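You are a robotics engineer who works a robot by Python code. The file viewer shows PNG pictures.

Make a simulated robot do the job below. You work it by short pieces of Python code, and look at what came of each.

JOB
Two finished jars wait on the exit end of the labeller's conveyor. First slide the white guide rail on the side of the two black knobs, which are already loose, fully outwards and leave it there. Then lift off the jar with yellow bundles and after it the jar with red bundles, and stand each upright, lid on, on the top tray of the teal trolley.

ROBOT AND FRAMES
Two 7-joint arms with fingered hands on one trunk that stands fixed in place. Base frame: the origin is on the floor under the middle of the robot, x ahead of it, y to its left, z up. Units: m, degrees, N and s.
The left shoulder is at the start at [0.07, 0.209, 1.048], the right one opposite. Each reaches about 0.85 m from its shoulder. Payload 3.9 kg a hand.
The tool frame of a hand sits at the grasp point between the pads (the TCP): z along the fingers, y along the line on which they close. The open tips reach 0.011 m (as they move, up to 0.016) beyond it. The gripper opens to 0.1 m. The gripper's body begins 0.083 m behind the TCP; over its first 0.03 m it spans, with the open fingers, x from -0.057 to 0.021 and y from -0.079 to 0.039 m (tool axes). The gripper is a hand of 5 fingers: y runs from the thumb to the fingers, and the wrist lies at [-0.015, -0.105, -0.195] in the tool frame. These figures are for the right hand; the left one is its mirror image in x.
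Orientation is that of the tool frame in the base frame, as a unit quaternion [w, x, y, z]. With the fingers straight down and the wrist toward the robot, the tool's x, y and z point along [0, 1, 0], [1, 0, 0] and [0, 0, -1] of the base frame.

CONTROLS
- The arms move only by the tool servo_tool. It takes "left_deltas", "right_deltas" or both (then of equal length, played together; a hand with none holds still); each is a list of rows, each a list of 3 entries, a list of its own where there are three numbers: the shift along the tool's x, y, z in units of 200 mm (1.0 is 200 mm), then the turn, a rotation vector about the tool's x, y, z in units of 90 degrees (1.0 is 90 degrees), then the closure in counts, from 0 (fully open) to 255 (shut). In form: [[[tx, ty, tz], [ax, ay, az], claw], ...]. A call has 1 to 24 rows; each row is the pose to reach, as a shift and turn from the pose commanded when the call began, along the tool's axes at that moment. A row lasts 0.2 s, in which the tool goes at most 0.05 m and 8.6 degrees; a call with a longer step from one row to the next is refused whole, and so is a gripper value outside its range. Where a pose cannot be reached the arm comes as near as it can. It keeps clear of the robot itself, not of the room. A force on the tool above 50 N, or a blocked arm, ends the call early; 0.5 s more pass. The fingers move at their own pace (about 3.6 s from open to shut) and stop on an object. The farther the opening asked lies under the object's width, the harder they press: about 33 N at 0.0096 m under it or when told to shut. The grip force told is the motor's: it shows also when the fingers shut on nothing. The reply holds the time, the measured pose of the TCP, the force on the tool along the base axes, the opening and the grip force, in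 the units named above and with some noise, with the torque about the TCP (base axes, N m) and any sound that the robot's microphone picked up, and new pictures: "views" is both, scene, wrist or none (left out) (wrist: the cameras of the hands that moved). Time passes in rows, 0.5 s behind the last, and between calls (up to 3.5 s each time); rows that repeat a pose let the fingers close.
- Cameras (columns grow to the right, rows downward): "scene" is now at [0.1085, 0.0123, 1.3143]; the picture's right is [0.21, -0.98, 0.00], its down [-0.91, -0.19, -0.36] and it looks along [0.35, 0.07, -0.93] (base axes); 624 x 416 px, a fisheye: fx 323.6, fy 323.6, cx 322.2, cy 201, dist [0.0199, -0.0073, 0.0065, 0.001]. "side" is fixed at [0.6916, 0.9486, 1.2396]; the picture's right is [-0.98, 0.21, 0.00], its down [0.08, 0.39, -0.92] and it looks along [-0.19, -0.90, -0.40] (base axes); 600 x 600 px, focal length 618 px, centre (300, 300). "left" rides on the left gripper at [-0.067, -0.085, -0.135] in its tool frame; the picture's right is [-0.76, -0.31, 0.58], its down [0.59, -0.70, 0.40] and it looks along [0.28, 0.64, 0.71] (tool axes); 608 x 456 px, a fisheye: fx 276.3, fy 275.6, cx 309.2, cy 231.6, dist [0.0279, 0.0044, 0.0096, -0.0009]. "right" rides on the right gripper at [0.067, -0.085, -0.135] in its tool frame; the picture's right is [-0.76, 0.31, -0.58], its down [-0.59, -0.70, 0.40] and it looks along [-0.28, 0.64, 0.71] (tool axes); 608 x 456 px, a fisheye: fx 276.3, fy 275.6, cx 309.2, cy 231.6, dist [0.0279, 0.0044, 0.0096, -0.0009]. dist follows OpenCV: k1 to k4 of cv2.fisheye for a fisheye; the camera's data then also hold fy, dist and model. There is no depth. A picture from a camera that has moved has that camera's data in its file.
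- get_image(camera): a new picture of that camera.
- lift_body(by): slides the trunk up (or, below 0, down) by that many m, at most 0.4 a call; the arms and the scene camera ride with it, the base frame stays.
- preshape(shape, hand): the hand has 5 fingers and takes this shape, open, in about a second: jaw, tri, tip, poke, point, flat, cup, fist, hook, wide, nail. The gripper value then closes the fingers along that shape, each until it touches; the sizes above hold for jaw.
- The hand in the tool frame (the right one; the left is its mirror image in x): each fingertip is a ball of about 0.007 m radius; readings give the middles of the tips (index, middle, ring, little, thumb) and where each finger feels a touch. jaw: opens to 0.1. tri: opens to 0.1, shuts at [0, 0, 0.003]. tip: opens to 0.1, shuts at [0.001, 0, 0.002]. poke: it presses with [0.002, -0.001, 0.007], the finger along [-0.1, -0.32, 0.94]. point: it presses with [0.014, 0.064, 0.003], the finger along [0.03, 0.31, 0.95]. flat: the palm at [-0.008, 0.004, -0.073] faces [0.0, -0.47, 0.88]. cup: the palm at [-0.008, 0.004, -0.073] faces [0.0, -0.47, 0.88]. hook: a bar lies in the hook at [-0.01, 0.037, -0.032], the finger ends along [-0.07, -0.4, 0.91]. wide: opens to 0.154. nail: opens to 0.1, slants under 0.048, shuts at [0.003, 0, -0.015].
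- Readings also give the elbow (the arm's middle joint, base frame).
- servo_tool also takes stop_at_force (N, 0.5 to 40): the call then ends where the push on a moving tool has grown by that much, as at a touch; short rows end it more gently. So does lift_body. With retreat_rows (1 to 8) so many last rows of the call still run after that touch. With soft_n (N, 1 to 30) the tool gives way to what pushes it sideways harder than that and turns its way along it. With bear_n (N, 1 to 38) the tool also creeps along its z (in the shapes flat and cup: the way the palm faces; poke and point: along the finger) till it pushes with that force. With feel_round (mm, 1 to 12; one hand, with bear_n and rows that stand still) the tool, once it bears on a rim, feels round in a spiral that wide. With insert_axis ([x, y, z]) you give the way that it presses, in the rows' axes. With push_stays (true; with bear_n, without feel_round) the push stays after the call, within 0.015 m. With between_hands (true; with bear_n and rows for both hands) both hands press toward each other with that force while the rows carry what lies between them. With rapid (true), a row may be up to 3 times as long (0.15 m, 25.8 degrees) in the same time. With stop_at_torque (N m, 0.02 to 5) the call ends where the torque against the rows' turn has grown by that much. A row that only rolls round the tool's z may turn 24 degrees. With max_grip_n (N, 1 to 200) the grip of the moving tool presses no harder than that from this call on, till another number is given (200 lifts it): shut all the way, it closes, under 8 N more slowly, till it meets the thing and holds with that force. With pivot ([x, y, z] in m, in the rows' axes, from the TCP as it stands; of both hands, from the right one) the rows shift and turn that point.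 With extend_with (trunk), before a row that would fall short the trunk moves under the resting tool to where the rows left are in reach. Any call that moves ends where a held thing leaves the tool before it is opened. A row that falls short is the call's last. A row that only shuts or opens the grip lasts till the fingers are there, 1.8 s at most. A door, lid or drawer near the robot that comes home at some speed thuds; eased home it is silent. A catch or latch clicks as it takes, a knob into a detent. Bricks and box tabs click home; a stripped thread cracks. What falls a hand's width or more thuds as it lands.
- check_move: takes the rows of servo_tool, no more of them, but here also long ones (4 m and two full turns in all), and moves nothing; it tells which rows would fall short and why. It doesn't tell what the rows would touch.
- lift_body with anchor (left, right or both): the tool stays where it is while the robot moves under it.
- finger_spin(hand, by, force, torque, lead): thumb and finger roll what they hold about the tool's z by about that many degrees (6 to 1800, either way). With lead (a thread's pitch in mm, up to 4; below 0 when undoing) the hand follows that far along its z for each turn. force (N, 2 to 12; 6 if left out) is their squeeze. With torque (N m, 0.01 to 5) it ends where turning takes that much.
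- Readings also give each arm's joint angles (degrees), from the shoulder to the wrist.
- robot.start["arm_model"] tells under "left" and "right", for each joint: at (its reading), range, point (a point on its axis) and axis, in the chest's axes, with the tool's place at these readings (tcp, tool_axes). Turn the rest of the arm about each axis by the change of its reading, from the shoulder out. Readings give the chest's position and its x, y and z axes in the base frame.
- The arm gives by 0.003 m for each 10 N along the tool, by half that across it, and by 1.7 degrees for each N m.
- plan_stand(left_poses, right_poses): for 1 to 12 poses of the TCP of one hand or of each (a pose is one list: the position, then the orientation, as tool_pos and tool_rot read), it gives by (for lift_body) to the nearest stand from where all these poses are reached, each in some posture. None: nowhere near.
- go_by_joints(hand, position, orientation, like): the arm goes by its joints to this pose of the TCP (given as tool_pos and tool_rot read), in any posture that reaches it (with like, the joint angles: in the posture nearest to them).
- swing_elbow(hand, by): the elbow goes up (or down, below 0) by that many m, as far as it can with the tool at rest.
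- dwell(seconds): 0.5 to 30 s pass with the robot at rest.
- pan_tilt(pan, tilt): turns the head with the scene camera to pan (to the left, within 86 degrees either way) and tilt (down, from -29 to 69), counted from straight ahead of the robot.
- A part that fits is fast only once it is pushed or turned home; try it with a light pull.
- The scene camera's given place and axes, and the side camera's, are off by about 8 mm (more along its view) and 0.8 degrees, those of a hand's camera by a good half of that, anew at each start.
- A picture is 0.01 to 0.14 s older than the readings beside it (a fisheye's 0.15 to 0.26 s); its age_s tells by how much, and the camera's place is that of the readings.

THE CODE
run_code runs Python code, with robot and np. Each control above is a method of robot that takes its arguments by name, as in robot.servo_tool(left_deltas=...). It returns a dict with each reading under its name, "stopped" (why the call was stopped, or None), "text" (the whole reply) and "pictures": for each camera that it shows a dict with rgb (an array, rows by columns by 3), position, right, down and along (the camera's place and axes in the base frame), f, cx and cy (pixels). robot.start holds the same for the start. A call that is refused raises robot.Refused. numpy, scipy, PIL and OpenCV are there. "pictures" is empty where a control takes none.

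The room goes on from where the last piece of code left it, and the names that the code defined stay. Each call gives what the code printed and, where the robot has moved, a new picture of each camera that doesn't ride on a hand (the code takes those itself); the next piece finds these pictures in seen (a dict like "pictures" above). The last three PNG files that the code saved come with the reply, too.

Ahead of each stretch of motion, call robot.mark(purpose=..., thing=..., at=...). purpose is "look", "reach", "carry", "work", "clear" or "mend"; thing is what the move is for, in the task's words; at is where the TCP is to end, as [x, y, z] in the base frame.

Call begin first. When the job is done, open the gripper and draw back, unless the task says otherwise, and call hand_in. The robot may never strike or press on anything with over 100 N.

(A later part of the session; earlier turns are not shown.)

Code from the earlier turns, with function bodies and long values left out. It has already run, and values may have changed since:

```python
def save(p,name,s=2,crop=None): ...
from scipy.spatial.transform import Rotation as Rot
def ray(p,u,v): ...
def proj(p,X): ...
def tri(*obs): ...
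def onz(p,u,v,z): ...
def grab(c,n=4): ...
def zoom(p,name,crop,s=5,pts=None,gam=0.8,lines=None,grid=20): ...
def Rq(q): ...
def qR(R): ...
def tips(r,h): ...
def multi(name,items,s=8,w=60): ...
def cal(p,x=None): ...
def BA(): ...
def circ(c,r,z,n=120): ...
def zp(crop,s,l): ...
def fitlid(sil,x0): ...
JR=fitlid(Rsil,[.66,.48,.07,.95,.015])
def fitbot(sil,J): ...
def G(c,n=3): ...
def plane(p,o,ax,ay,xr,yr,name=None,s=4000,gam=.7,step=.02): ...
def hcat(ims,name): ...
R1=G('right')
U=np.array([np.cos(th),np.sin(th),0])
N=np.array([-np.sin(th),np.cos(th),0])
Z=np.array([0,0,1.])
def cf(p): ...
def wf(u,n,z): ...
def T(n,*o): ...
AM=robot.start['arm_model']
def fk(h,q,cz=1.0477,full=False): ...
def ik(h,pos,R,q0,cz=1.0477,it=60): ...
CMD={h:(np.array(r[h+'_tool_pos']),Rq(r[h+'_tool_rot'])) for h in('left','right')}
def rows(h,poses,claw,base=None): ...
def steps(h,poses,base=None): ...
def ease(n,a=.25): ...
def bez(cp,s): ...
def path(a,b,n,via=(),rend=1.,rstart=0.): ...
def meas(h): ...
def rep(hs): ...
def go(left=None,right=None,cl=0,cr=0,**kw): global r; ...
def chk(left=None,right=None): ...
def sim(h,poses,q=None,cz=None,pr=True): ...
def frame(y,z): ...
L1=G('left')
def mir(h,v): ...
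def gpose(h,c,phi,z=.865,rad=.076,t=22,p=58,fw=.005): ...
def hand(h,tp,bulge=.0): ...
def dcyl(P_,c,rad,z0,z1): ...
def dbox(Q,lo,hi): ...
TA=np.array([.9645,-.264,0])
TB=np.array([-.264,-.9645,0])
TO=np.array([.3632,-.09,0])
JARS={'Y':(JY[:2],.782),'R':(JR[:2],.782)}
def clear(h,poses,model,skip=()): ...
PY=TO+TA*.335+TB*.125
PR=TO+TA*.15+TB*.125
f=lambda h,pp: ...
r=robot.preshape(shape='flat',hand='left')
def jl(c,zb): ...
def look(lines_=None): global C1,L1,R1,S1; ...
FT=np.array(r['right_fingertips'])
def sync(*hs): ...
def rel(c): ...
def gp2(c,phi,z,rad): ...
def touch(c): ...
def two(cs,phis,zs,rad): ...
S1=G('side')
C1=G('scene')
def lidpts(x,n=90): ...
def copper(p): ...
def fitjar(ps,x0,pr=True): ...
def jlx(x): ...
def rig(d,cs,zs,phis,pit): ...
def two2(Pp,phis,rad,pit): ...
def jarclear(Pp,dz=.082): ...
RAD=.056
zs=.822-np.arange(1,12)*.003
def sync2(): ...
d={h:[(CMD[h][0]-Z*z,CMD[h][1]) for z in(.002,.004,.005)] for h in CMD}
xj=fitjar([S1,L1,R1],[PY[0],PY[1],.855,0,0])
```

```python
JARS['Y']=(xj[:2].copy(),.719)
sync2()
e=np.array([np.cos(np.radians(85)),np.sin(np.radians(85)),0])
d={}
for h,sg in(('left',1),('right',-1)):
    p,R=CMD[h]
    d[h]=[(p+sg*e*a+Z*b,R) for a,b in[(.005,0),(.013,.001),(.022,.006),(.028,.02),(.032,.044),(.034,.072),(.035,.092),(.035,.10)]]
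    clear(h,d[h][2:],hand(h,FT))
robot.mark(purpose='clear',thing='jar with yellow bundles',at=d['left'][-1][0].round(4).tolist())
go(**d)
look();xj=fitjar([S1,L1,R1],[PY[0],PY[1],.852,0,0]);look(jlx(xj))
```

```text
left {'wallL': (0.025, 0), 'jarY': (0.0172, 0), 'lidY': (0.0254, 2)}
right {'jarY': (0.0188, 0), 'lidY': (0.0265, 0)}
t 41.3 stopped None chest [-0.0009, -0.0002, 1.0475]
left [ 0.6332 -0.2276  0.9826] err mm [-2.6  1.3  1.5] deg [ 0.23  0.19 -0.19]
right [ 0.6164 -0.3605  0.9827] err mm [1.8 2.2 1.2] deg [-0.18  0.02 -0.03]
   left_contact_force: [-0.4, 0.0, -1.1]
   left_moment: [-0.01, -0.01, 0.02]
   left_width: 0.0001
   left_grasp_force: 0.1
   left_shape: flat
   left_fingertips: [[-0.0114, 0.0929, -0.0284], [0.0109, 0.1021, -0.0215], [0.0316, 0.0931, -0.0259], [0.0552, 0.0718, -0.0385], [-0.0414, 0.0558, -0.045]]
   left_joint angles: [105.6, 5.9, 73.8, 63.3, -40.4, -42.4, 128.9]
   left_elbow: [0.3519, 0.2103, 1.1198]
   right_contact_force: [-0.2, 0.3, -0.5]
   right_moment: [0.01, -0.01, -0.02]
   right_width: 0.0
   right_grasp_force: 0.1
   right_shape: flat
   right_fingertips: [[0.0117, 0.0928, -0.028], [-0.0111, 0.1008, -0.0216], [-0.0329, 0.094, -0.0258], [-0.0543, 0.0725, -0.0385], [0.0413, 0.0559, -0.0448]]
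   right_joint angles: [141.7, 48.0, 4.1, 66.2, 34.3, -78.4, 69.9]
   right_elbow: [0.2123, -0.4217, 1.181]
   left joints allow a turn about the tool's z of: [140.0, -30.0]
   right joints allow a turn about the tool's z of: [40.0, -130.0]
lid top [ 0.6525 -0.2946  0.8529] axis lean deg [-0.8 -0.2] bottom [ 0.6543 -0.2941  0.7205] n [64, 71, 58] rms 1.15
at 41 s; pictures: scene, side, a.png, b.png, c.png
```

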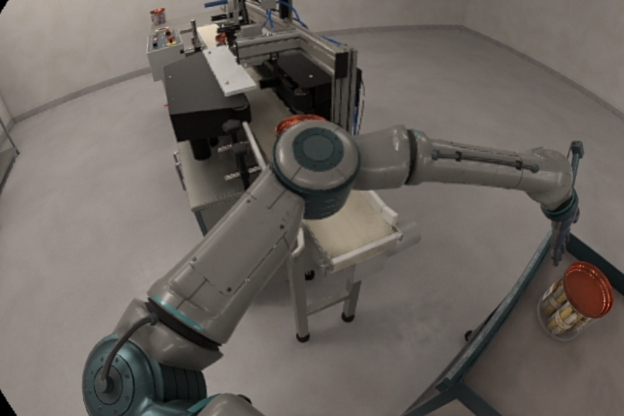

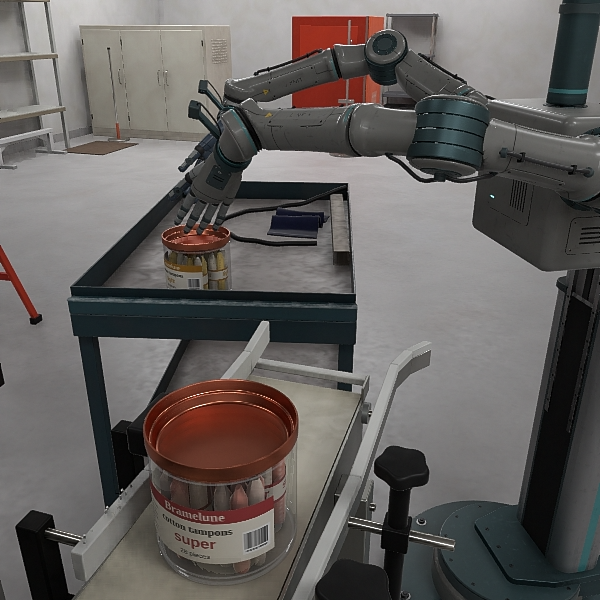

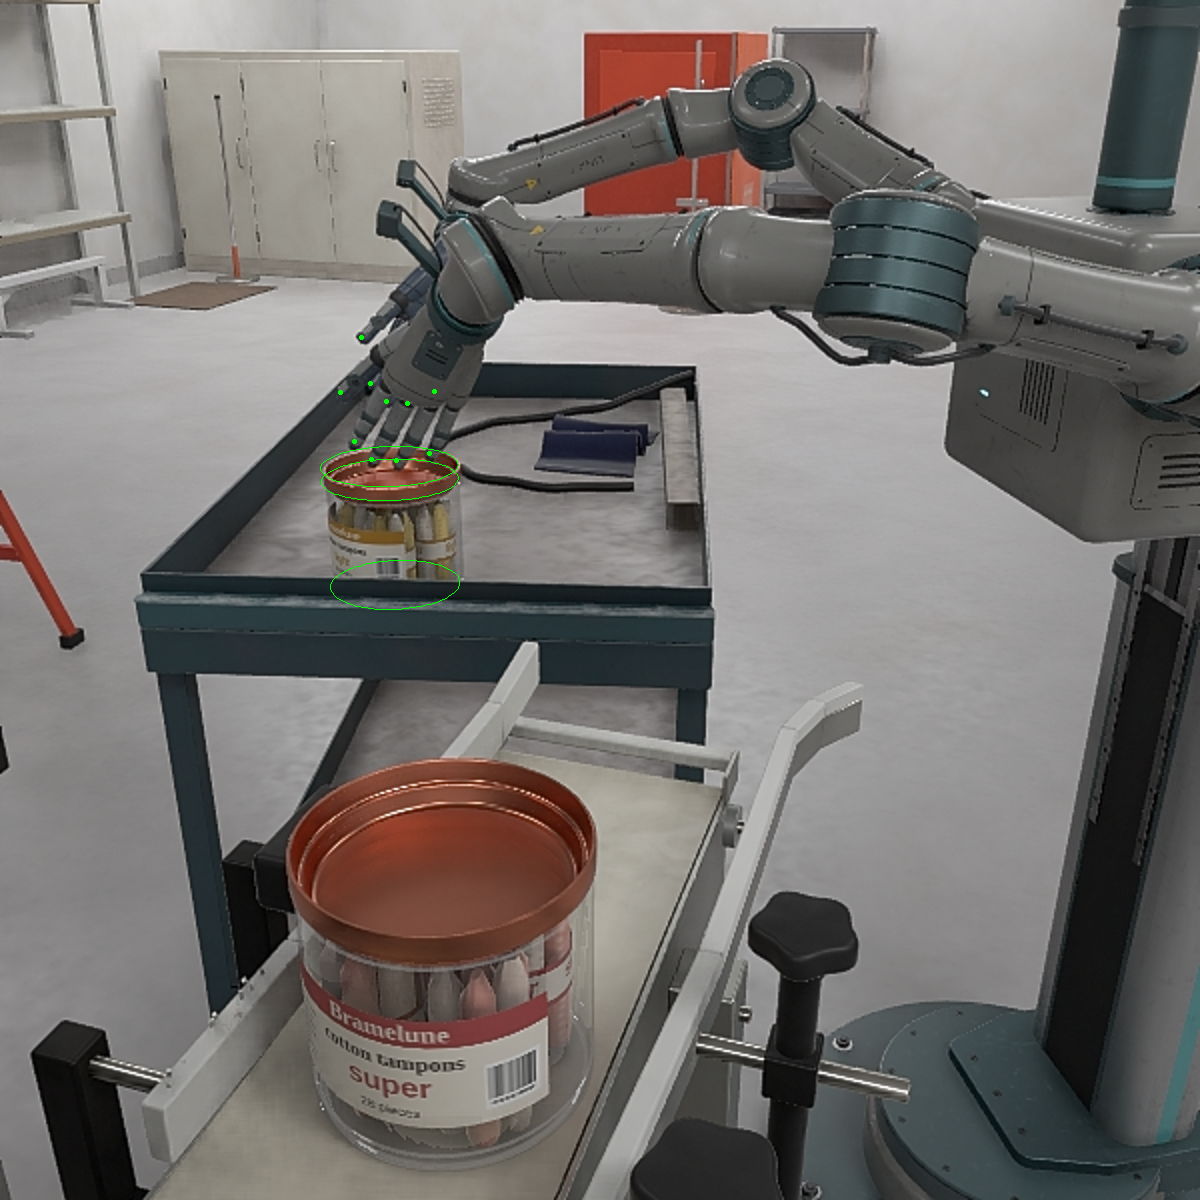

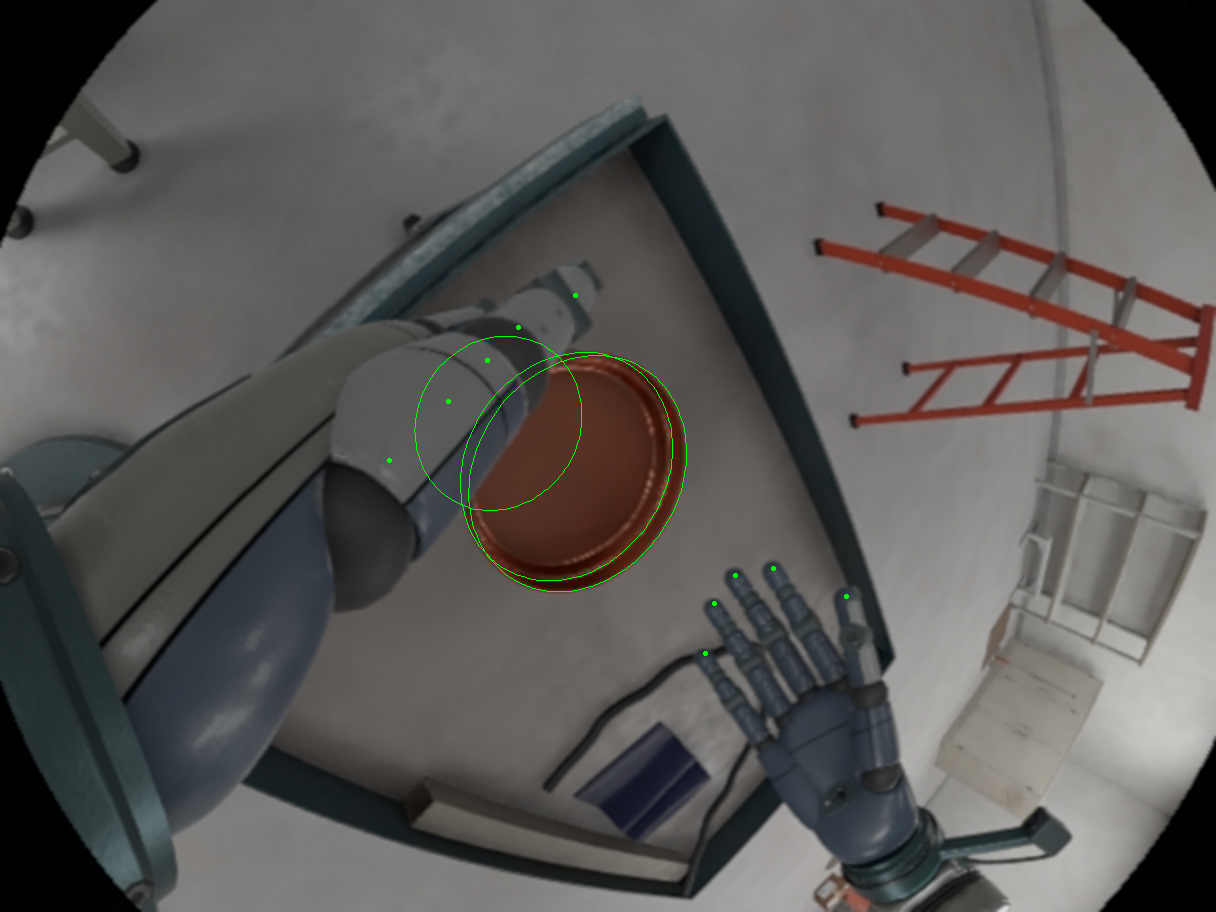

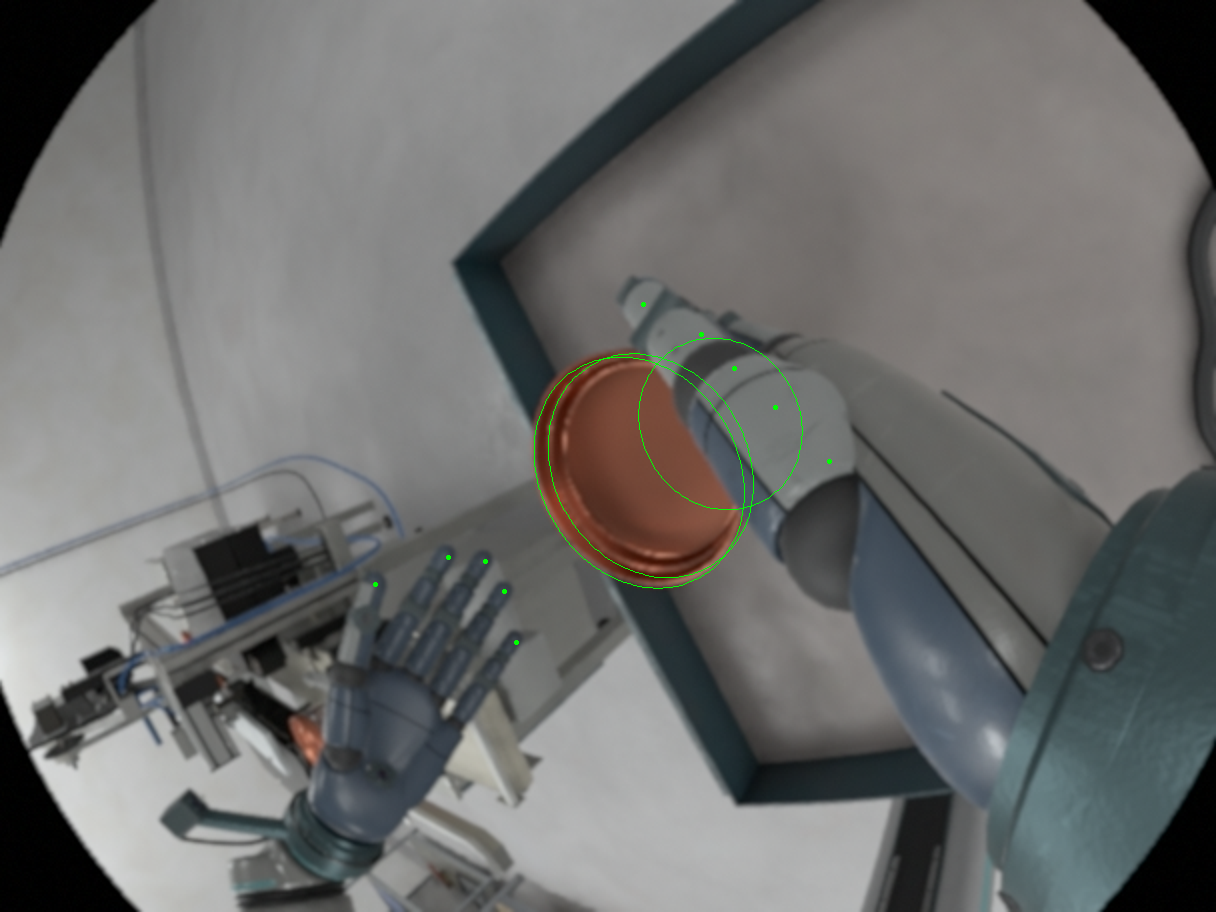

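```python
for h in CMD: CMD[h]=meas(h)
JARS['Y']=(xj[:2].copy(),.72)
WT=np.array([[.0062,.0825,-.019],[-.0115,.0835,-.016],[-.0283,.084,-.0195],[-.0467,.0734,-.0402],[-.0006,-.0843,-.0117]])
def gpz(h,tp,c,phi,z=.865,rad=.076,t=22,p=58,fw=.005):
    pos,R=gpose(h,c,phi,z,rad,t,p,fw);return pos+R@mir(h,FT[1]-tp[1]),R
def handw(h):
    m=hand('right',WT,.008)
    th=[[0,-.035,-.09,.02],[0,-.038,-.07,.019],[0,-.043,-.048,.014],[0,-.054,-.036,.011],[0,-.066,-.025,.012],[0,-.075,-.018,.009],[0,-.084,-.012,.008]]
    m=np.r_[m[:48],th,m[58:]];m[:,:3]=mir(h,m[:,:3]);return m
SH={'left':np.array([.07,.209,1.048]),'right':np.array([.07,-.209,1.048])}
def tryp(h,goal,start=None,q=None):
    q=np.array(r[h+'_joint angles']) if q is None else q
    for p,R in path(start or CMD[h],goal,10):q,e,ps=ik(h,p,R,q)
    return q,round(e,4),ps[5].round(3),round(np.linalg.norm(ps[5]-SH[h]),3)
print('LEFT behind red jar')
for phi,t,p in[(70,-15,40),(70,-15,45),(70,-20,45),(70,-20,50),(66,-20,45),(75,-15,50),(75,-20,55),(85,-15,55)]:
    g=gpz('left',WT,JR,phi,rad=.086,t=t,p=p,fw=0);q,e,w,dd=tryp('left',g);print(phi,t,p,q.round(0),e,w,dd)
    clear('left',[g,gpz('left',WT,JR,phi,rad=.074,t=t,p=p,fw=0)]+[(g[0]-U*x,g[1]) for x in(.04,.06,.08,.1,.12,.14,.17)],handw('left'),skip=('jarR','lidR'))
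    clear('left',[gpz('left',WT,JR,phi,rad=.074,t=t,p=p,fw=0)],handw('left'))
print('RIGHT')
for dr in(0,.06,.1,.15):
  c=JR[:2]-U[:2]*dr
  for phi,t,p in[(70,22,58),(70,22,75),(70,35,60),(70,40,75),(80,45,35),(80,50,45)]:
    g=gpz('right',FT,c,phi,rad=.057,t=t,p=p,fw=0);q,e,w,dd=tryp('right',g);print(dr,phi,t,p,q.round(0),e,w,dd)
```

```text
LEFT behind red jar
70 -15 40 [ 94.  67.  78.  44. -16. -72.  48.] 0.0001 [0.508 0.623 1.03 ] 0.603
left {'knob': (0.001, 3), 'rail': (0.0258, 0)}
left {'knob': (0.017, 0), 'rail': (0.0271, 0), 'jarR': (-0.002, 0), 'lidR': (0.0025, 0)}
70 -15 45 [ 96.  63.  78.  39. -19. -78.  53.] 0.0001 [0.523 0.618 1.046] 0.61
left {'knob': (0.0111, 3)}
left {'knob': (0.0273, 0), 'jarR': (-0.002, 0), 'lidR': (0.0021, 0)}
70 -20 45 [100.  68.  73.  51. -27. -67.  56.] 0.0 [0.516 0.596 1.046] 0.59
left {'knob': (0.013, 3)}
left {'knob': (0.0225, 0), 'jarR': (-0.002, 0), 'lidR': (-0.0001, 0)}
70 -20 50 [101.  64.  72.  46. -29. -73.  61.] 0.0 [0.531 0.59  1.061] 0.598
left {'knob': (0.0232, 3)}
left {'jarR': (-0.002, 0), 'lidR': (-0.0004, 0)}
66 -20 45 [ 97.  64.  77.  43. -23. -73.  52.] 0.0001 [0.525 0.606 1.046] 0.604
left {'knob': (0.0154, 3)}
left {'knob': (0.0279, 0), 'jarR': (-0.002, 0), 'lidR': (-0.0001, 0)}
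75 -15 50 [101.  64.  72.  45. -26. -75.  63.] 0.0001 [0.526 0.6   1.062] 0.601
left {'knob': (0.0168, 3)}
left {'jarR': (-0.002, 0), 'lidR': (0.0019, 0)}
75 -20 55 [106.  63.  68.  49. -35. -73.  72.] 0.0 [0.538 0.573 1.075] 0.594
left {'knob': (0.0281, 3)}
left {'jarR': (-0.002, 0), 'lidR': (-0.0004, 0)}
85 -15 55 [110.  67.  64.  55. -36. -70.  81.] 0.0 [0.524 0.572 1.076] 0.582
left {'knob': (0.0176, 2), 'rail': (0.026, 8)}
left {'knob': (0.0283, 0), 'rail': (0.0299, 0), 'jarR': (-0.002, 0), 'lidR': (0.0019, 0)}
RIGHT
0 70 22 58 [  89.  -23.   89.   31. -100.  -39.  172.] 0.1582 [0.546 0.185 1.041] 0.618
0 70 22 75 [ 90. -23.  93.  27. -84. -42. 172.] 0.1432 [0.559 0.174 1.052] 0.621
0 70 35 60 [ 83. -23.  95.  37.  50.  32. -17.] 0.0815 [0.515 0.209 1.012] 0.611
0 70 40 75 [ 84. -23.  96.  32. -86. -27. 162.] 0.0629 [0.539 0.191 1.016] 0.617
0 80 45 35 [ 83. -23.  78.  40.  28.   0.   9.] 0.0029 [0.497 0.213 0.946] 0.609
0 80 50 45 [ 79. -23.  88.  34. -21. -14.  63.] 0.0019 [0.524 0.196 0.952] 0.616
0.06 70 22 58 [ 95. -23.  82.  46.  51.  47.  -6.] 0.0504 [0.474 0.234 1.05 ] 0.6
0.06 70 22 75 [101. -23.  71.  36. -56. -40. 172.] 0.0664 [0.541 0.191 1.075] 0.618
0.06 70 35 60 [111. -23.  57.  58.  61.  15.  34.] 0.0001 [0.461 0.214 1.023] 0.577
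0.06 70 40 75 [114. -23.  47.  55.  40.  -6.  88.] 0.0002 [0.502 0.183 1.025] 0.583
0.06 80 45 35 [79. -6. 86. 68. 11. 14.  8.] 0.0 [0.467 0.162 0.946] 0.553
0.06 80 50 45 [84. -5. 81. 65. 33.  1.  8.] 0.0 [0.495 0.145 0.952] 0.562
0.1 70 22 58 [114. -23.  63.  61.  70.  36.  12.] 0.0002 [0.433 0.232 1.053] 0.571
0.1 70 22 75 [115. -23.  56.  49. -37. -31. 172.] 0.012 [0.498 0.201 1.082] 0.594
0.1 70 35 60 [113. -13.  61.  74.  40.  21.  47.] 0.0 [0.442 0.179 1.023] 0.538
0.1 70 40 75 [113. -10.  57.  71.  52.   4.  58.] 0.0001 [0.482 0.148 1.025] 0.546
0.1 80 45 35 [77.  3. 87. 81.  6. 19.  8.] 0.0 [0.448 0.127 0.946] 0.516
0.1 80 50 45 [80.  5. 86. 78. 28.  7.  5.] 0.0 [0.476 0.11  0.952] 0.525
0.15 70 22 58 [134. -23.  49.  79.  74.  20.  41.] 0.0 [0.409 0.188 1.053] 0.522
0.15 70 22 75 [134. -23.  42.  70.  -5. -16. 153.] 0.0001 [0.465 0.168 1.081] 0.547
0.15 70 35 60 [111.  -2.  66.  89.  29.  29.  47.] 0.0 [0.417 0.135 1.023] 0.49
0.15 70 40 75 [109.   3.  66.  86.  42.  14.  51.] 0.0 [0.458 0.104 1.025] 0.499
0.15 80 45 35 [76. 13. 88. 94.  3. 23.  7.] 0.0 [0.424 0.084 0.946] 0.47
0.15 80 50 45 [77. 15. 89. 92. 23. 12.  3.] 0.0 [0.451 0.067 0.952] 0.48
at 41 s; pictures: none, as the robot has not moved
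```

```python
def run(h,segs,q=None):
    q=np.array(r[h+'_joint angles']) if q is None else q;rg=np.array(AM[h]['range']);out=[]
    for sg in segs:
        Q=[q];E=0
        for p,R in sg:q,e,ps=ik(h,p,R,q);Q.append(q);E=max(E,e)
        Q=np.array(Q);mg=np.minimum(Q-rg[:,0],rg[:,1]-Q).min(0)
        out.append('[j6 %d..%d dq %d mg j%d:%d e%.3f]'%(Q[:,5].min(),Q[:,5].max(),np.abs(np.diff(Q,axis=0)).max(),mg.argmin()+1,mg.min(),E))
    return ' '.join(out)
def seq(h,tp,dr,phi,t,p,phi2,PRr):
    c=JR[:2]-U[:2]*dr;g=lambda c,ph,z,rad:gpz(h,tp,c,ph,z=z,rad=rad,t=t,p=p,fw=0)
    c0=JR[:2] if h=='left' else c
    a=path(CMD[h],g(c0,phi,.95,.09),20)+path(g(c0,phi,.95,.09),g(c0,phi,.863,.08),5)+path(g(c0,phi,.863,.08),g(c,phi,.863,.057),5)
    b=[g(c,phi,z,.057) for z in np.linspace(.863,.965,8)]
    s=ease(24);A_=np.array([*c,.965]);B_=np.array([*PRr[:2],.80])
    Pp=bez([A_,A_+[0,-.15,.04],B_+[0,.03,.18],B_+[0,-.01,.15],B_],s)
    return [a,b,[g(x,phi+(phi2-phi)*y,x[2],.057) for x,y in zip(Pp,s)]]
for dr in(.13,.16,.19):
  for t,p in[(15,90),(22,90),(22,75),(30,90),(25,105),(30,50),(35,60),(30,35)]:
    print(dr,t,p,run('right',seq('right',FT,dr,68,t,p,85,PR)))
for t,p in[(-15,45),(-18,48)]:
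  for ph2 in(70,85):print('left',t,p,ph2,run('left',seq('left',WT,.16,68,t,p,ph2,PR)))
print('ref',run('right',seq('right',FT,.16,110,22,58,90,PR)))
```

```text
0.13 15 90 [j6 -78..-41 dq 11 mg j2:0 e0.012] [j6 -61..-51 dq 2 mg j2:0 e0.027] [j6 -98..-57 dq 10 mg j2:0 e0.022]
0.13 22 90 [j6 -78..-30 dq 7 mg j2:0 e0.000] [j6 -50..-34 dq 2 mg j2:0 e0.000] [j6 -93..-48 dq 13 mg j2:0 e0.000]
0.13 22 75 [j6 -78..-15 dq 14 mg j2:0 e0.005] [j6 -35..-21 dq 2 mg j2:0 e0.005] [j6 -81..-32 dq 18 mg j7:0 e0.000]
0.13 30 90 [j6 -78..-20 dq 5 mg j2:1 e0.000] [j6 -34..-22 dq 2 mg j2:1 e0.000] [j6 -88..-34 dq 8 mg j2:1 e0.000]
0.13 25 105 [j6 -78..-44 dq 6 mg j2:1 e0.000] [j6 -61..-47 dq 4 mg j2:0 e0.000] [j6 -105..-60 dq 12 mg j2:0 e0.000]
0.13 30 50 [j6 -78..33 dq 8 mg j2:3 e0.000] [j6 23..32 dq 5 mg j2:3 e0.000] [j6 -115..23 dq 82 mg j1:0 e0.000]
0.13 35 60 [j6 -78..27 dq 7 mg j2:11 e0.000] [j6 9..24 dq 7 mg j2:7 e0.000] [j6 -116..10 dq 37 mg j1:0 e0.000]
0.13 30 35 [j6 -78..53 dq 10 mg j2:3 e0.000] [j6 45..52 dq 2 mg j2:3 e0.000] [j6 13..96 dq 76 mg j1:0 e0.009]
0.16 15 90 [j6 -78..-38 dq 8 mg j2:0 e0.000] [j6 -59..-42 dq 2 mg j2:0 e0.000] [j6 -85..-56 dq 20 mg j1:0 e0.000]
0.16 22 90 [j6 -78..-28 dq 6 mg j2:1 e0.000] [j6 -44..-29 dq 2 mg j2:1 e0.000] [j6 -85..-44 dq 9 mg j1:0 e0.000]
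0.16 22 75 [j6 -78..-10 dq 7 mg j2:0 e0.000] [j6 -28..-13 dq 4 mg j2:0 e0.000] [j6 -103..-28 dq 18 mg j1:0 e0.000]
0.16 30 90 [j6 -78..-17 dq 5 mg j2:6 e0.000] [j6 -33..-19 dq 2 mg j2:4 e0.000] [j6 -93..-33 dq 15 mg j1:0 e0.000]
0.16 25 105 [j6 -78..-41 dq 5 mg j2:3 e0.000] [j6 -55..-43 dq 2 mg j2:2 e0.000] [j6 -100..-55 dq 5 mg j2:2 e0.000]
0.16 30 50 [j6 -78..37 dq 8 mg j2:7 e0.000] [j6 24..35 dq 5 mg j2:7 e0.000] [j6 -115..24 dq 63 mg j1:0 e0.002]
0.16 35 60 [j6 -78..30 dq 7 mg j1:12 e0.000] [j6 15..28 dq 5 mg j2:15 e0.000] [j6 -116..15 dq 48 mg j1:0 e0.000]
0.16 30 35 [j6 -78..56 dq 10 mg j2:6 e0.000] [j6 47..54 dq 2 mg j2:6 e0.000] [j6 13..96 dq 58 mg j1:0 e0.015]
0.19 15 90 [j6 -78..-35 dq 7 mg j2:1 e0.000] [j6 -52..-37 dq 2 mg j2:1 e0.000] [j6 -82..-52 dq 14 mg j1:0 e0.000]
0.19 22 90 [j6 -78..-26 dq 5 mg j2:2 e0.000] [j6 -42..-27 dq 2 mg j2:2 e0.000] [j6 -90..-42 dq 15 mg j1:0 e0.000]
0.19 22 75 [j6 -78..-8 dq 6 mg j2:0 e0.000] [j6 -26..-9 dq 2 mg j2:0 e0.000] [j6 -103..-26 dq 16 mg j1:0 e0.000]
0.19 30 90 [j6 -78..-13 dq 5 mg j2:12 e0.000] [j6 -30..-15 dq 3 mg j2:8 e0.000] [j6 -93..-30 dq 13 mg j1:0 e0.000]
0.19 25 105 [j6 -78..-39 dq 5 mg j2:6 e0.000] [j6 -52..-40 dq 2 mg j2:6 e0.000] [j6 -99..-52 dq 4 mg j2:6 e0.000]
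0.19 30 50 [j6 -78..41 dq 8 mg j1:8 e0.000] [j6 28..39 dq 4 mg j2:12 e0.000] [j6 -115..28 dq 107 mg j1:0 e0.000]
0.19 35 60 [j6 -78..33 dq 7 mg j1:10 e0.000] [j6 19..32 dq 4 mg j2:22 e0.000] [j6 -116..19 dq 40 mg j1:0 e0.000]
0.19 30 35 [j6 -78..59 dq 10 mg j1:7 e0.000] [j6 50..57 dq 2 mg j2:9 e0.000] [j6 16..96 dq 61 mg j1:0 e0.020]
left -15 45 70 [j6 -96..-42 dq 19 mg j4:18 e0.000] [j6 -73..-56 dq 2 mg j4:42 e0.000] [j6 -73..-7 dq 34 mg j1:0 e0.054]
left -15 45 85 [j6 -96..-42 dq 19 mg j4:18 e0.000] [j6 -73..-56 dq 2 mg j4:42 e0.000] [j6 -73..-16 dq 38 mg j1:0 e0.094]
left -18 48 70 [j6 -90..-42 dq 17 mg j4:27 e0.000] [j6 -75..-58 dq 2 mg j4:41 e0.000] [j6 -75..-16 dq 20 mg j2:0 e0.047]
left -18 48 85 [j6 -90..-42 dq 17 mg j4:27 e0.000] [j6 -75..-58 dq 2 mg j4:41 e0.000] [j6 -75..-22 dq 29 mg j1:0 e0.088]
ref [j6 -78..-37 dq 5 mg j2:10 e0.000] [j6 -48..-37 dq 2 mg j2:10 e0.000] [j6 -114..-42 dq 25 mg j1:0 e0.000]
at 41 s; pictures: none, as the robot has not moved
```

```python
cD=JR[:2]-U[:2]*.15+N[:2]*.004
def carry(c,B,n=24):
    s=ease(n);A_=np.array([*c[:2],.965]);B_=np.array(B)
    return s,bez([A_,A_+[0.01,-.2,.04],B_+[0.06,.12,.12],B_+[0,-.01,.12],B_],s)
def seq2(h,phi2,B):
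    tp,t=(WT,15) if h=='left' else (FT,22)
    g=lambda c,ph,z,rad:gpz(h,tp,c,ph,z=z,rad=rad,t=t,p=58,fw=0)
    a=path(CMD[h],g(cD,110,.95,.09),20)+path(g(cD,110,.95,.09),g(cD,110,.863,.06),5)
    b=[g(cD,110,z,.06) for z in np.linspace(.863,.965,8)]
    s,Pp=carry(cD,B)
    return [a+b,[g(x,110+(phi2-110)*y,x[2],.06) for x,y in zip(Pp,s)]]
for a,b in[(.165,.11),(.17,.2),(.19,.26),(.22,.3)]:
    B=TO+TA*a+TB*b+Z*.8;print('----',a,b,B.round(3),'gap',round(np.linalg.norm(B[:2]-JARS['Y'][0])-.14,3))
    for ph2 in(70,80,90,100):
        print(ph2,'L',run('left',seq2('left',ph2,B)).split('] ')[1],'R',run('right',seq2('right',ph2,B)).split('] ')[1],end=' ')
        clear('left',[gpz('left',WT,B,ph2,z=.8,rad=rd,t=15,fw=0) for rd in(.06,.1)],handw('left'))
```

```text
---- 0.165 0.11 [ 0.493 -0.24   0.8  ] gap 0.028
70 L [j6 -76..-17 dq 5 mg j4:28 e0.000] R [j6 -104..-29 dq 44 mg j1:0 e0.000] left {'wallL': (0.007, 1)}
80 L [j6 -76..29 dq 12 mg j7:1 e0.000] R [j6 -108..-38 dq 31 mg j1:0 e0.000] left {'wallL': (0.0075, 1)}
90 L [j6 -76..24 dq 14 mg j2:0 e0.000] R [j6 -66..-43 dq 18 mg j1:0 e0.000] left {'wallL': (0.0098, 1)}
100 L [j6 -76..21 dq 18 mg j2:0 e0.000] R [j6 -69..-47 dq 7 mg j1:0 e0.000] left {'wallL': (0.0139, 1)}
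---- 0.17 0.2 [ 0.474 -0.328  0.8  ] gap 0.041
70 L [j6 -76..-15 dq 6 mg j7:17 e0.000] R [j6 -118..-35 dq 33 mg j1:0 e0.000] left {}
80 L [j6 -76..13 dq 10 mg j2:0 e0.000] R [j6 -122..-40 dq 36 mg j1:0 e0.000] left {}
90 L [j6 -76..13 dq 36 mg j2:0 e0.000] R [j6 -121..-44 dq 34 mg j1:0 e0.000] left {}
100 L [j6 -76..27 dq 77 mg j2:0 e0.000] R [j6 -85..-47 dq 9 mg j1:0 e0.000] left {}
---- 0.19 0.26 [ 0.478 -0.391  0.8  ] gap 0.059
70 L [j6 -76..-21 dq 7 mg j2:13 e0.000] R [j6 -122..-37 dq 40 mg j1:0 e0.000] left {}
80 L [j6 -76..-2 dq 10 mg j2:0 e0.005] R [j6 -123..-41 dq 35 mg j1:0 e0.000] left {}
90 L [j6 -76..-2 dq 14 mg j2:0 e0.044] R [j6 -122..-45 dq 28 mg j1:0 e0.000] left {}
100 L [j6 -76..0 dq 19 mg j2:0 e0.089] R [j6 -96..-47 dq 7 mg j1:0 e0.000] left {}
---- 0.22 0.3 [ 0.496 -0.437  0.8  ] gap 0.072
70 L [j6 -76..-29 dq 7 mg j2:5 e0.000] R [j6 -116..-39 dq 38 mg j1:0 e0.000] left {}
80 L [j6 -76..-19 dq 9 mg j2:0 e0.000] R [j6 -117..-42 dq 36 mg j1:0 e0.000] left {}
90 L [j6 -76..-7 dq 14 mg j2:0 e0.044] R [j6 -93..-45 dq 9 mg j1:0 e0.000] left {}
100 L [j6 -76..-4 dq 18 mg j2:0 e0.098] R [j6 -109..-47 dq 6 mg j1:5 e0.000] left {}
at 41 s; pictures: none, as the robot has not moved
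```

```python
def score(h,segs):
    q=np.array(r[h+'_joint angles']);rg=np.array(AM[h]['range'])
    for p,R in segs[0]:q,e,ps=ik(h,p,R,q)
    Q=[q];E=e
    for p,R in segs[1]:q,e,ps=ik(h,p,R,q,it=25);Q.append(q);E=max(E,e)
    Q=np.array(Q);mg=np.minimum(Q-rg[:,0],rg[:,1]-Q).min(0)
    return 'j6max %d dq %d mg j%d:%d elb %d e%.3f'%(Q[:,5].max(),np.abs(np.diff(Q,axis=0)).max(),mg.argmin()+1,mg.min(),Q[:,3].min(),E)
def seq3(h,c,t,p,phi1,phi2,B):
    tp=WT if h=='left' else FT
    g=lambda c,ph,z,rad:gpz(h,tp,c,ph,z=z,rad=rad,t=t,p=p,fw=0)
    a=path(CMD[h],g(c,phi1,.95,.09),10)+[g(c,phi1,.863,.06)]
    b=[g(c,phi1,z,.06) for z in np.linspace(.863,.965,4)]
    s,Pp=carry(c,B)
    return [a,b+[g(x,phi1+(phi2-phi1)*y,x[2],.06) for x,y in zip(Pp,s)]]
cD=JR[:2]-U[:2]*.175+N[:2]*.004
for a,b in[(.16,.12),(.17,.19)]:
  B=TO+TA*a+TB*b+Z*.8
  for p in(72,82):
    for ph1,ph2 in[(90,80),(90,90),(98,90)]:
        print(a,b,'p',p,ph1,ph2,'| L',score('left',seq3('left',cD,15,p,ph1,ph2,B)),'| R22',score('right',seq3('right',cD,22,p,ph1,ph2,B)),'| R30',score('right',seq3('right',cD,30,p,ph1,ph2,B)))
```

```text
0.16 0.12 p 72 90 80 | L j6max -27 dq 5 mg j7:19 elb 70 e0.000 | R22 j6max -29 dq 25 mg j1:0 elb 67 e0.000 | R30 j6max -25 dq 37 mg j1:0 elb 72 e0.000
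0.16 0.12 p 72 90 90 | L j6max -8 dq 6 mg j7:2 elb 70 e0.000 | R22 j6max -29 dq 7 mg j1:0 elb 67 e0.000 | R30 j6max -25 dq 6 mg j1:0 elb 72 e0.000
0.16 0.12 p 72 98 90 | L j6max -8 dq 6 mg j7:2 elb 79 e0.000 | R22 j6max -40 dq 7 mg j1:0 elb 58 e0.000 | R30 j6max -39 dq 5 mg j1:0 elb 63 e0.000
0.16 0.12 p 82 90 80 | L j6max -41 dq 5 mg j7:24 elb 56 e0.000 | R22 j6max -45 dq 5 mg j1:0 elb 52 e0.000 | R30 j6max -40 dq 6 mg j1:0 elb 61 e0.000
0.16 0.12 p 82 90 90 | L j6max -29 dq 5 mg j7:9 elb 56 e0.000 | R22 j6max -45 dq 5 mg j2:4 elb 52 e0.000 | R30 j6max -40 dq 5 mg j1:8 elb 61 e0.000
0.16 0.12 p 82 98 90 | L j6max -29 dq 5 mg j7:8 elb 67 e0.000 | R22 j6max -57 dq 6 mg j2:3 elb 38 e0.000 | R30 j6max -55 dq 5 mg j2:8 elb 47 e0.000
0.17 0.19 p 72 90 80 | L j6max -27 dq 6 mg j7:15 elb 70 e0.000 | R22 j6max -29 dq 25 mg j1:0 elb 67 e0.000 | R30 j6max -25 dq 32 mg j1:0 elb 72 e0.000
0.17 0.19 p 72 90 90 | L j6max -9 dq 7 mg j7:2 elb 70 e0.000 | R22 j6max -29 dq 10 mg j1:0 elb 67 e0.000 | R30 j6max -25 dq 7 mg j1:0 elb 72 e0.000
0.17 0.19 p 72 98 90 | L j6max -9 dq 7 mg j7:2 elb 79 e0.000 | R22 j6max -40 dq 8 mg j1:0 elb 58 e0.000 | R30 j6max -39 dq 6 mg j1:0 elb 63 e0.000
0.17 0.19 p 82 90 80 | L j6max -41 dq 5 mg j7:21 elb 56 e0.000 | R22 j6max -45 dq 6 mg j1:0 elb 52 e0.000 | R30 j6max -40 dq 6 mg j1:0 elb 61 e0.000
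0.17 0.19 p 82 90 90 | L j6max -29 dq 6 mg j7:7 elb 56 e0.000 | R22 j6max -45 dq 5 mg j2:4 elb 52 e0.000 | R30 j6max -40 dq 5 mg j1:8 elb 61 e0.000
0.17 0.19 p 82 98 90 | L j6max -29 dq 6 mg j7:6 elb 67 e0.000 | R22 j6max -57 dq 6 mg j2:3 elb 38 e0.000 | R30 j6max -55 dq 5 mg j2:8 elb 47 e0.000
at 41 s; pictures: none, as the robot has not moved
```

```python
DR=lambda c,z,rad,p=48,t=-19,fw=.011:gpz('left',WT,c,68,z=z,rad=rad,t=t,p=p,fw=fw)
def G2(h,c,phi,z,rad,fw=0.): return gpz('left',WT,c,phi,z=z,rad=rad,t=15,p=80,fw=fw) if h=='left' else gpz('right',FT,c,phi,z=z,rad=rad,t=27,p=84,fw=fw)
robot.mark(purpose='reach',thing='jar with red bundles',at=DR(JR,.86,.08)[0].round(4).tolist())
r=robot.preshape(shape='wide',hand='left');rep(['left'])
HL=DR(JR,.945,.084);HR=G2('right',cD,90,.95,.105)
pl=path(CMD['left'],HL,24,via=[np.array([.56,-.05,1.06]),np.array([.58,.38,1.07])])
pr=path(CMD['right'],HR,24,via=[np.array([.60,-.33,1.06]),np.array([.55,.0,1.07])])
print(steps('left',pl),steps('right',pr));clear('left',pl,handw('left'));clear('right',pr,hand('right',FT))
dl=[DR(JR,.9,.088),DR(JR,.86,.082)]+[DR(JR[:2]-U[:2]*x,.86,.074,p=48+32*x/.175) for x in np.linspace(0,.175,10)]
clear('left',dl,handw('left'),skip=('jarR','lidR'));clear('left',dl[:3],handw('left'))
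print(run('left',[pl,dl]));print(run('right',[pr]))
chk(left=pl[1::2]+dl,right=pr[1::2]+[HR]*12)
```

```text
t 42.2 stopped None chest [-0.0008, -0.0003, 1.0475]
left [ 0.6333 -0.2278  0.9822] err mm [ 0.1 -0.2 -0.4] deg [-0.12 -0.19  0.12]
   left_contact_force: [-0.2, -0.1, 0.9]
   left_moment: [-0.06, 0.0, -0.01]
   left_width: 0.1444
   left_grasp_force: 0.1
   left_shape: wide
   left_fingertips: [[-0.0074, 0.0834, -0.0207], [0.0118, 0.0866, -0.017], [0.0281, 0.0852, -0.0197], [0.0473, 0.0762, -0.0412], [-0.0145, -0.0735, -0.0058]]
   left_joint angles: [105.5, 5.9, 73.8, 63.3, -40.5, -42.4, 128.8]
   left_elbow: [0.3519, 0.2103, 1.1198]
(np.float64(0.0402), np.float64(1.8)) (np.float64(0.0335), np.float64(1.33))
left {'lidR': (0.0183, 22)}
right {}
left {}
left {'jarR': (-0.0012, 2), 'lidR': (-0.0005, 2)}
[j6 -85..-41 dq 8 mg j2:28 e0.000] [j6 -92..-71 dq 6 mg j4:32 e0.000]
[j6 -78..-51 dq 4 mg j1:12 e0.000]
every row is in reach
left fingertips at the last pose, as now bent (base frame): [[0.638, 0.378, 0.863], [0.623, 0.384, 0.856], [0.609, 0.392, 0.856], [0.589, 0.409, 0.874], [0.572, 0.268, 0.965]]
right fingertips at the last pose, as now bent (base frame): [[0.597, 0.207, 0.962], [0.575, 0.213, 0.952], [0.552, 0.209, 0.958], [0.529, 0.197, 0.977], [0.622, 0.191, 1.003]]
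at 42 s; pictures: scene, side
```

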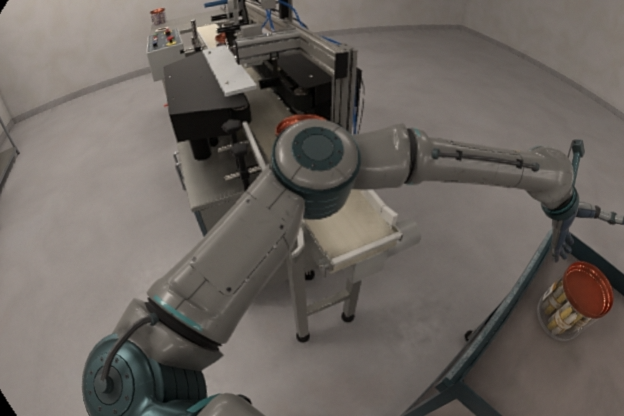

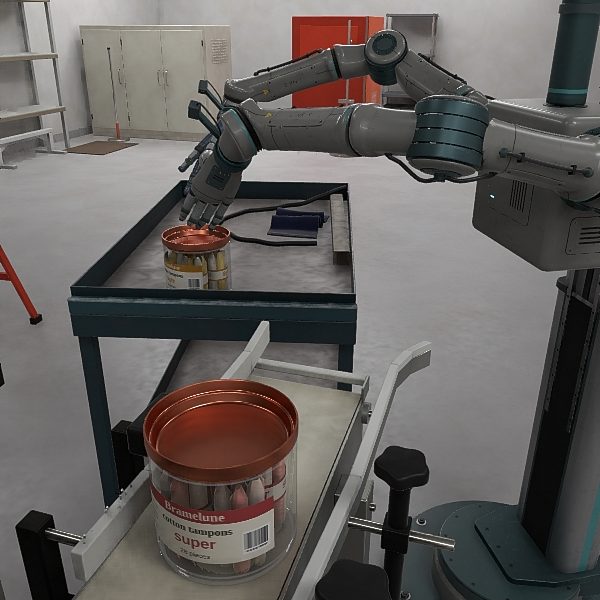

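```python
HL=DR(JR,.94,.086);HR=G2('right',cD,90,.94,.115)
pl=path(CMD['left'],HL,24,via=[np.array([.56,-.05,1.05]),np.array([.60,.45,1.09])])
pr=path(CMD['right'],HR,24,via=[np.array([.60,-.33,1.06]),np.array([.55,.0,1.07])])
def hh_(pl,pr):
    a=handw('left');b=hand('right',FT);o=[]
    for (p,R),(p2,R2) in zip(pl,pr):
        A=p+a[:,:3]@R.T;B=p2+b[:,:3]@R2.T;o.append((np.linalg.norm(A[:,None]-B[None],axis=2)-a[:,3,None]-b[None,:,3]).min())
    print('hand-hand',round(min(o),3))
hh_(pl,pr);print(steps('left',pl));clear('left',pl,handw('left'));clear('right',pr,hand('right',FT))
go(left=pl,right=pr)
WT=mir('left',r['left_fingertips']);FT0=FT.copy()
rel(JR)
look();xr=fitjar([S1,L1,R1,C1],[*JR[:2],.9147,0,0]);look(jl(JR,.782))
```

```text
hand-hand 0.191
(np.float64(0.0406), np.float64(1.8))
left {'jarR': (0.0291, 23), 'lidR': (0.0166, 23)}
right {}
t 47.6 stopped None chest [-0.0007, -0.0002, 1.0474]
left [0.663  0.4881 0.9778] err mm [-0.2 -0.3 -3.4] deg [-0.28  0.22  0.15]
right [0.5763 0.2253 1.0436] err mm [-2.4 -4.3  1.5] deg [-0.04  0.08  0.14]
   left_contact_force: [-1.1, -0.1, -0.8]
   left_moment: [0.01, -0.02, 0.0]
   left_width: 0.1527
   left_grasp_force: 0.1
   left_shape: wide
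   left_fingertips: [[-0.0058, 0.0835, -0.0197], [0.0113, 0.0843, -0.0157], [0.0265, 0.0853, -0.0205], [0.0474, 0.076, -0.0432], [0.0012, -0.0848, -0.0148]]
   left_joint angles: [106.6, 56.2, 71.8, 32.8, -20.9, -85.5, 62.1]
   left_elbow: [0.2485, 0.4344, 1.0915]
   right_contact_force: [0.2, 0.9, 0.7]
   right_moment: [-0.01, 0.01, -0.04]
   right_width: 0.0
   right_grasp_force: 0.2
   right_shape: flat
   right_fingertips: [[0.0117, 0.0928, -0.028], [-0.0111, 0.1008, -0.0216], [-0.0329, 0.094, -0.0258], [-0.0543, 0.0725, -0.0385], [0.0413, 0.0559, -0.0448]]
   right_joint angles: [135.9, -6.3, 35.5, 69.8, 48.1, -53.0, 107.1]
   right_elbow: [0.2847, -0.1595, 1.2351]
   left joints allow a turn about the tool's z of: [50.0, -10.0]
   right joints allow a turn about the tool's z of: [50.0, -110.0]
left rad [0.0907 0.0865 0.0897 0.1036 0.0689] ang [  54.   60.   69.   86. -168.] z [0.9497 0.9357 0.9276 0.9307 1.0283]
right rad [0.2848 0.2852 0.297  0.3178 0.2954] ang [-104. -109. -113. -116.  -99.] z [0.9531 0.9426 0.9472 0.9667 0.9932]
lid top [0.6682 0.4699 0.9165] axis lean deg [ 0.7 -1. ] bottom [0.6665 0.4721 0.784 ] n [31, 56, 74, 68] rms 1.13
at 48 s; pictures: scene, side, a.png, b.png, c.png
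```

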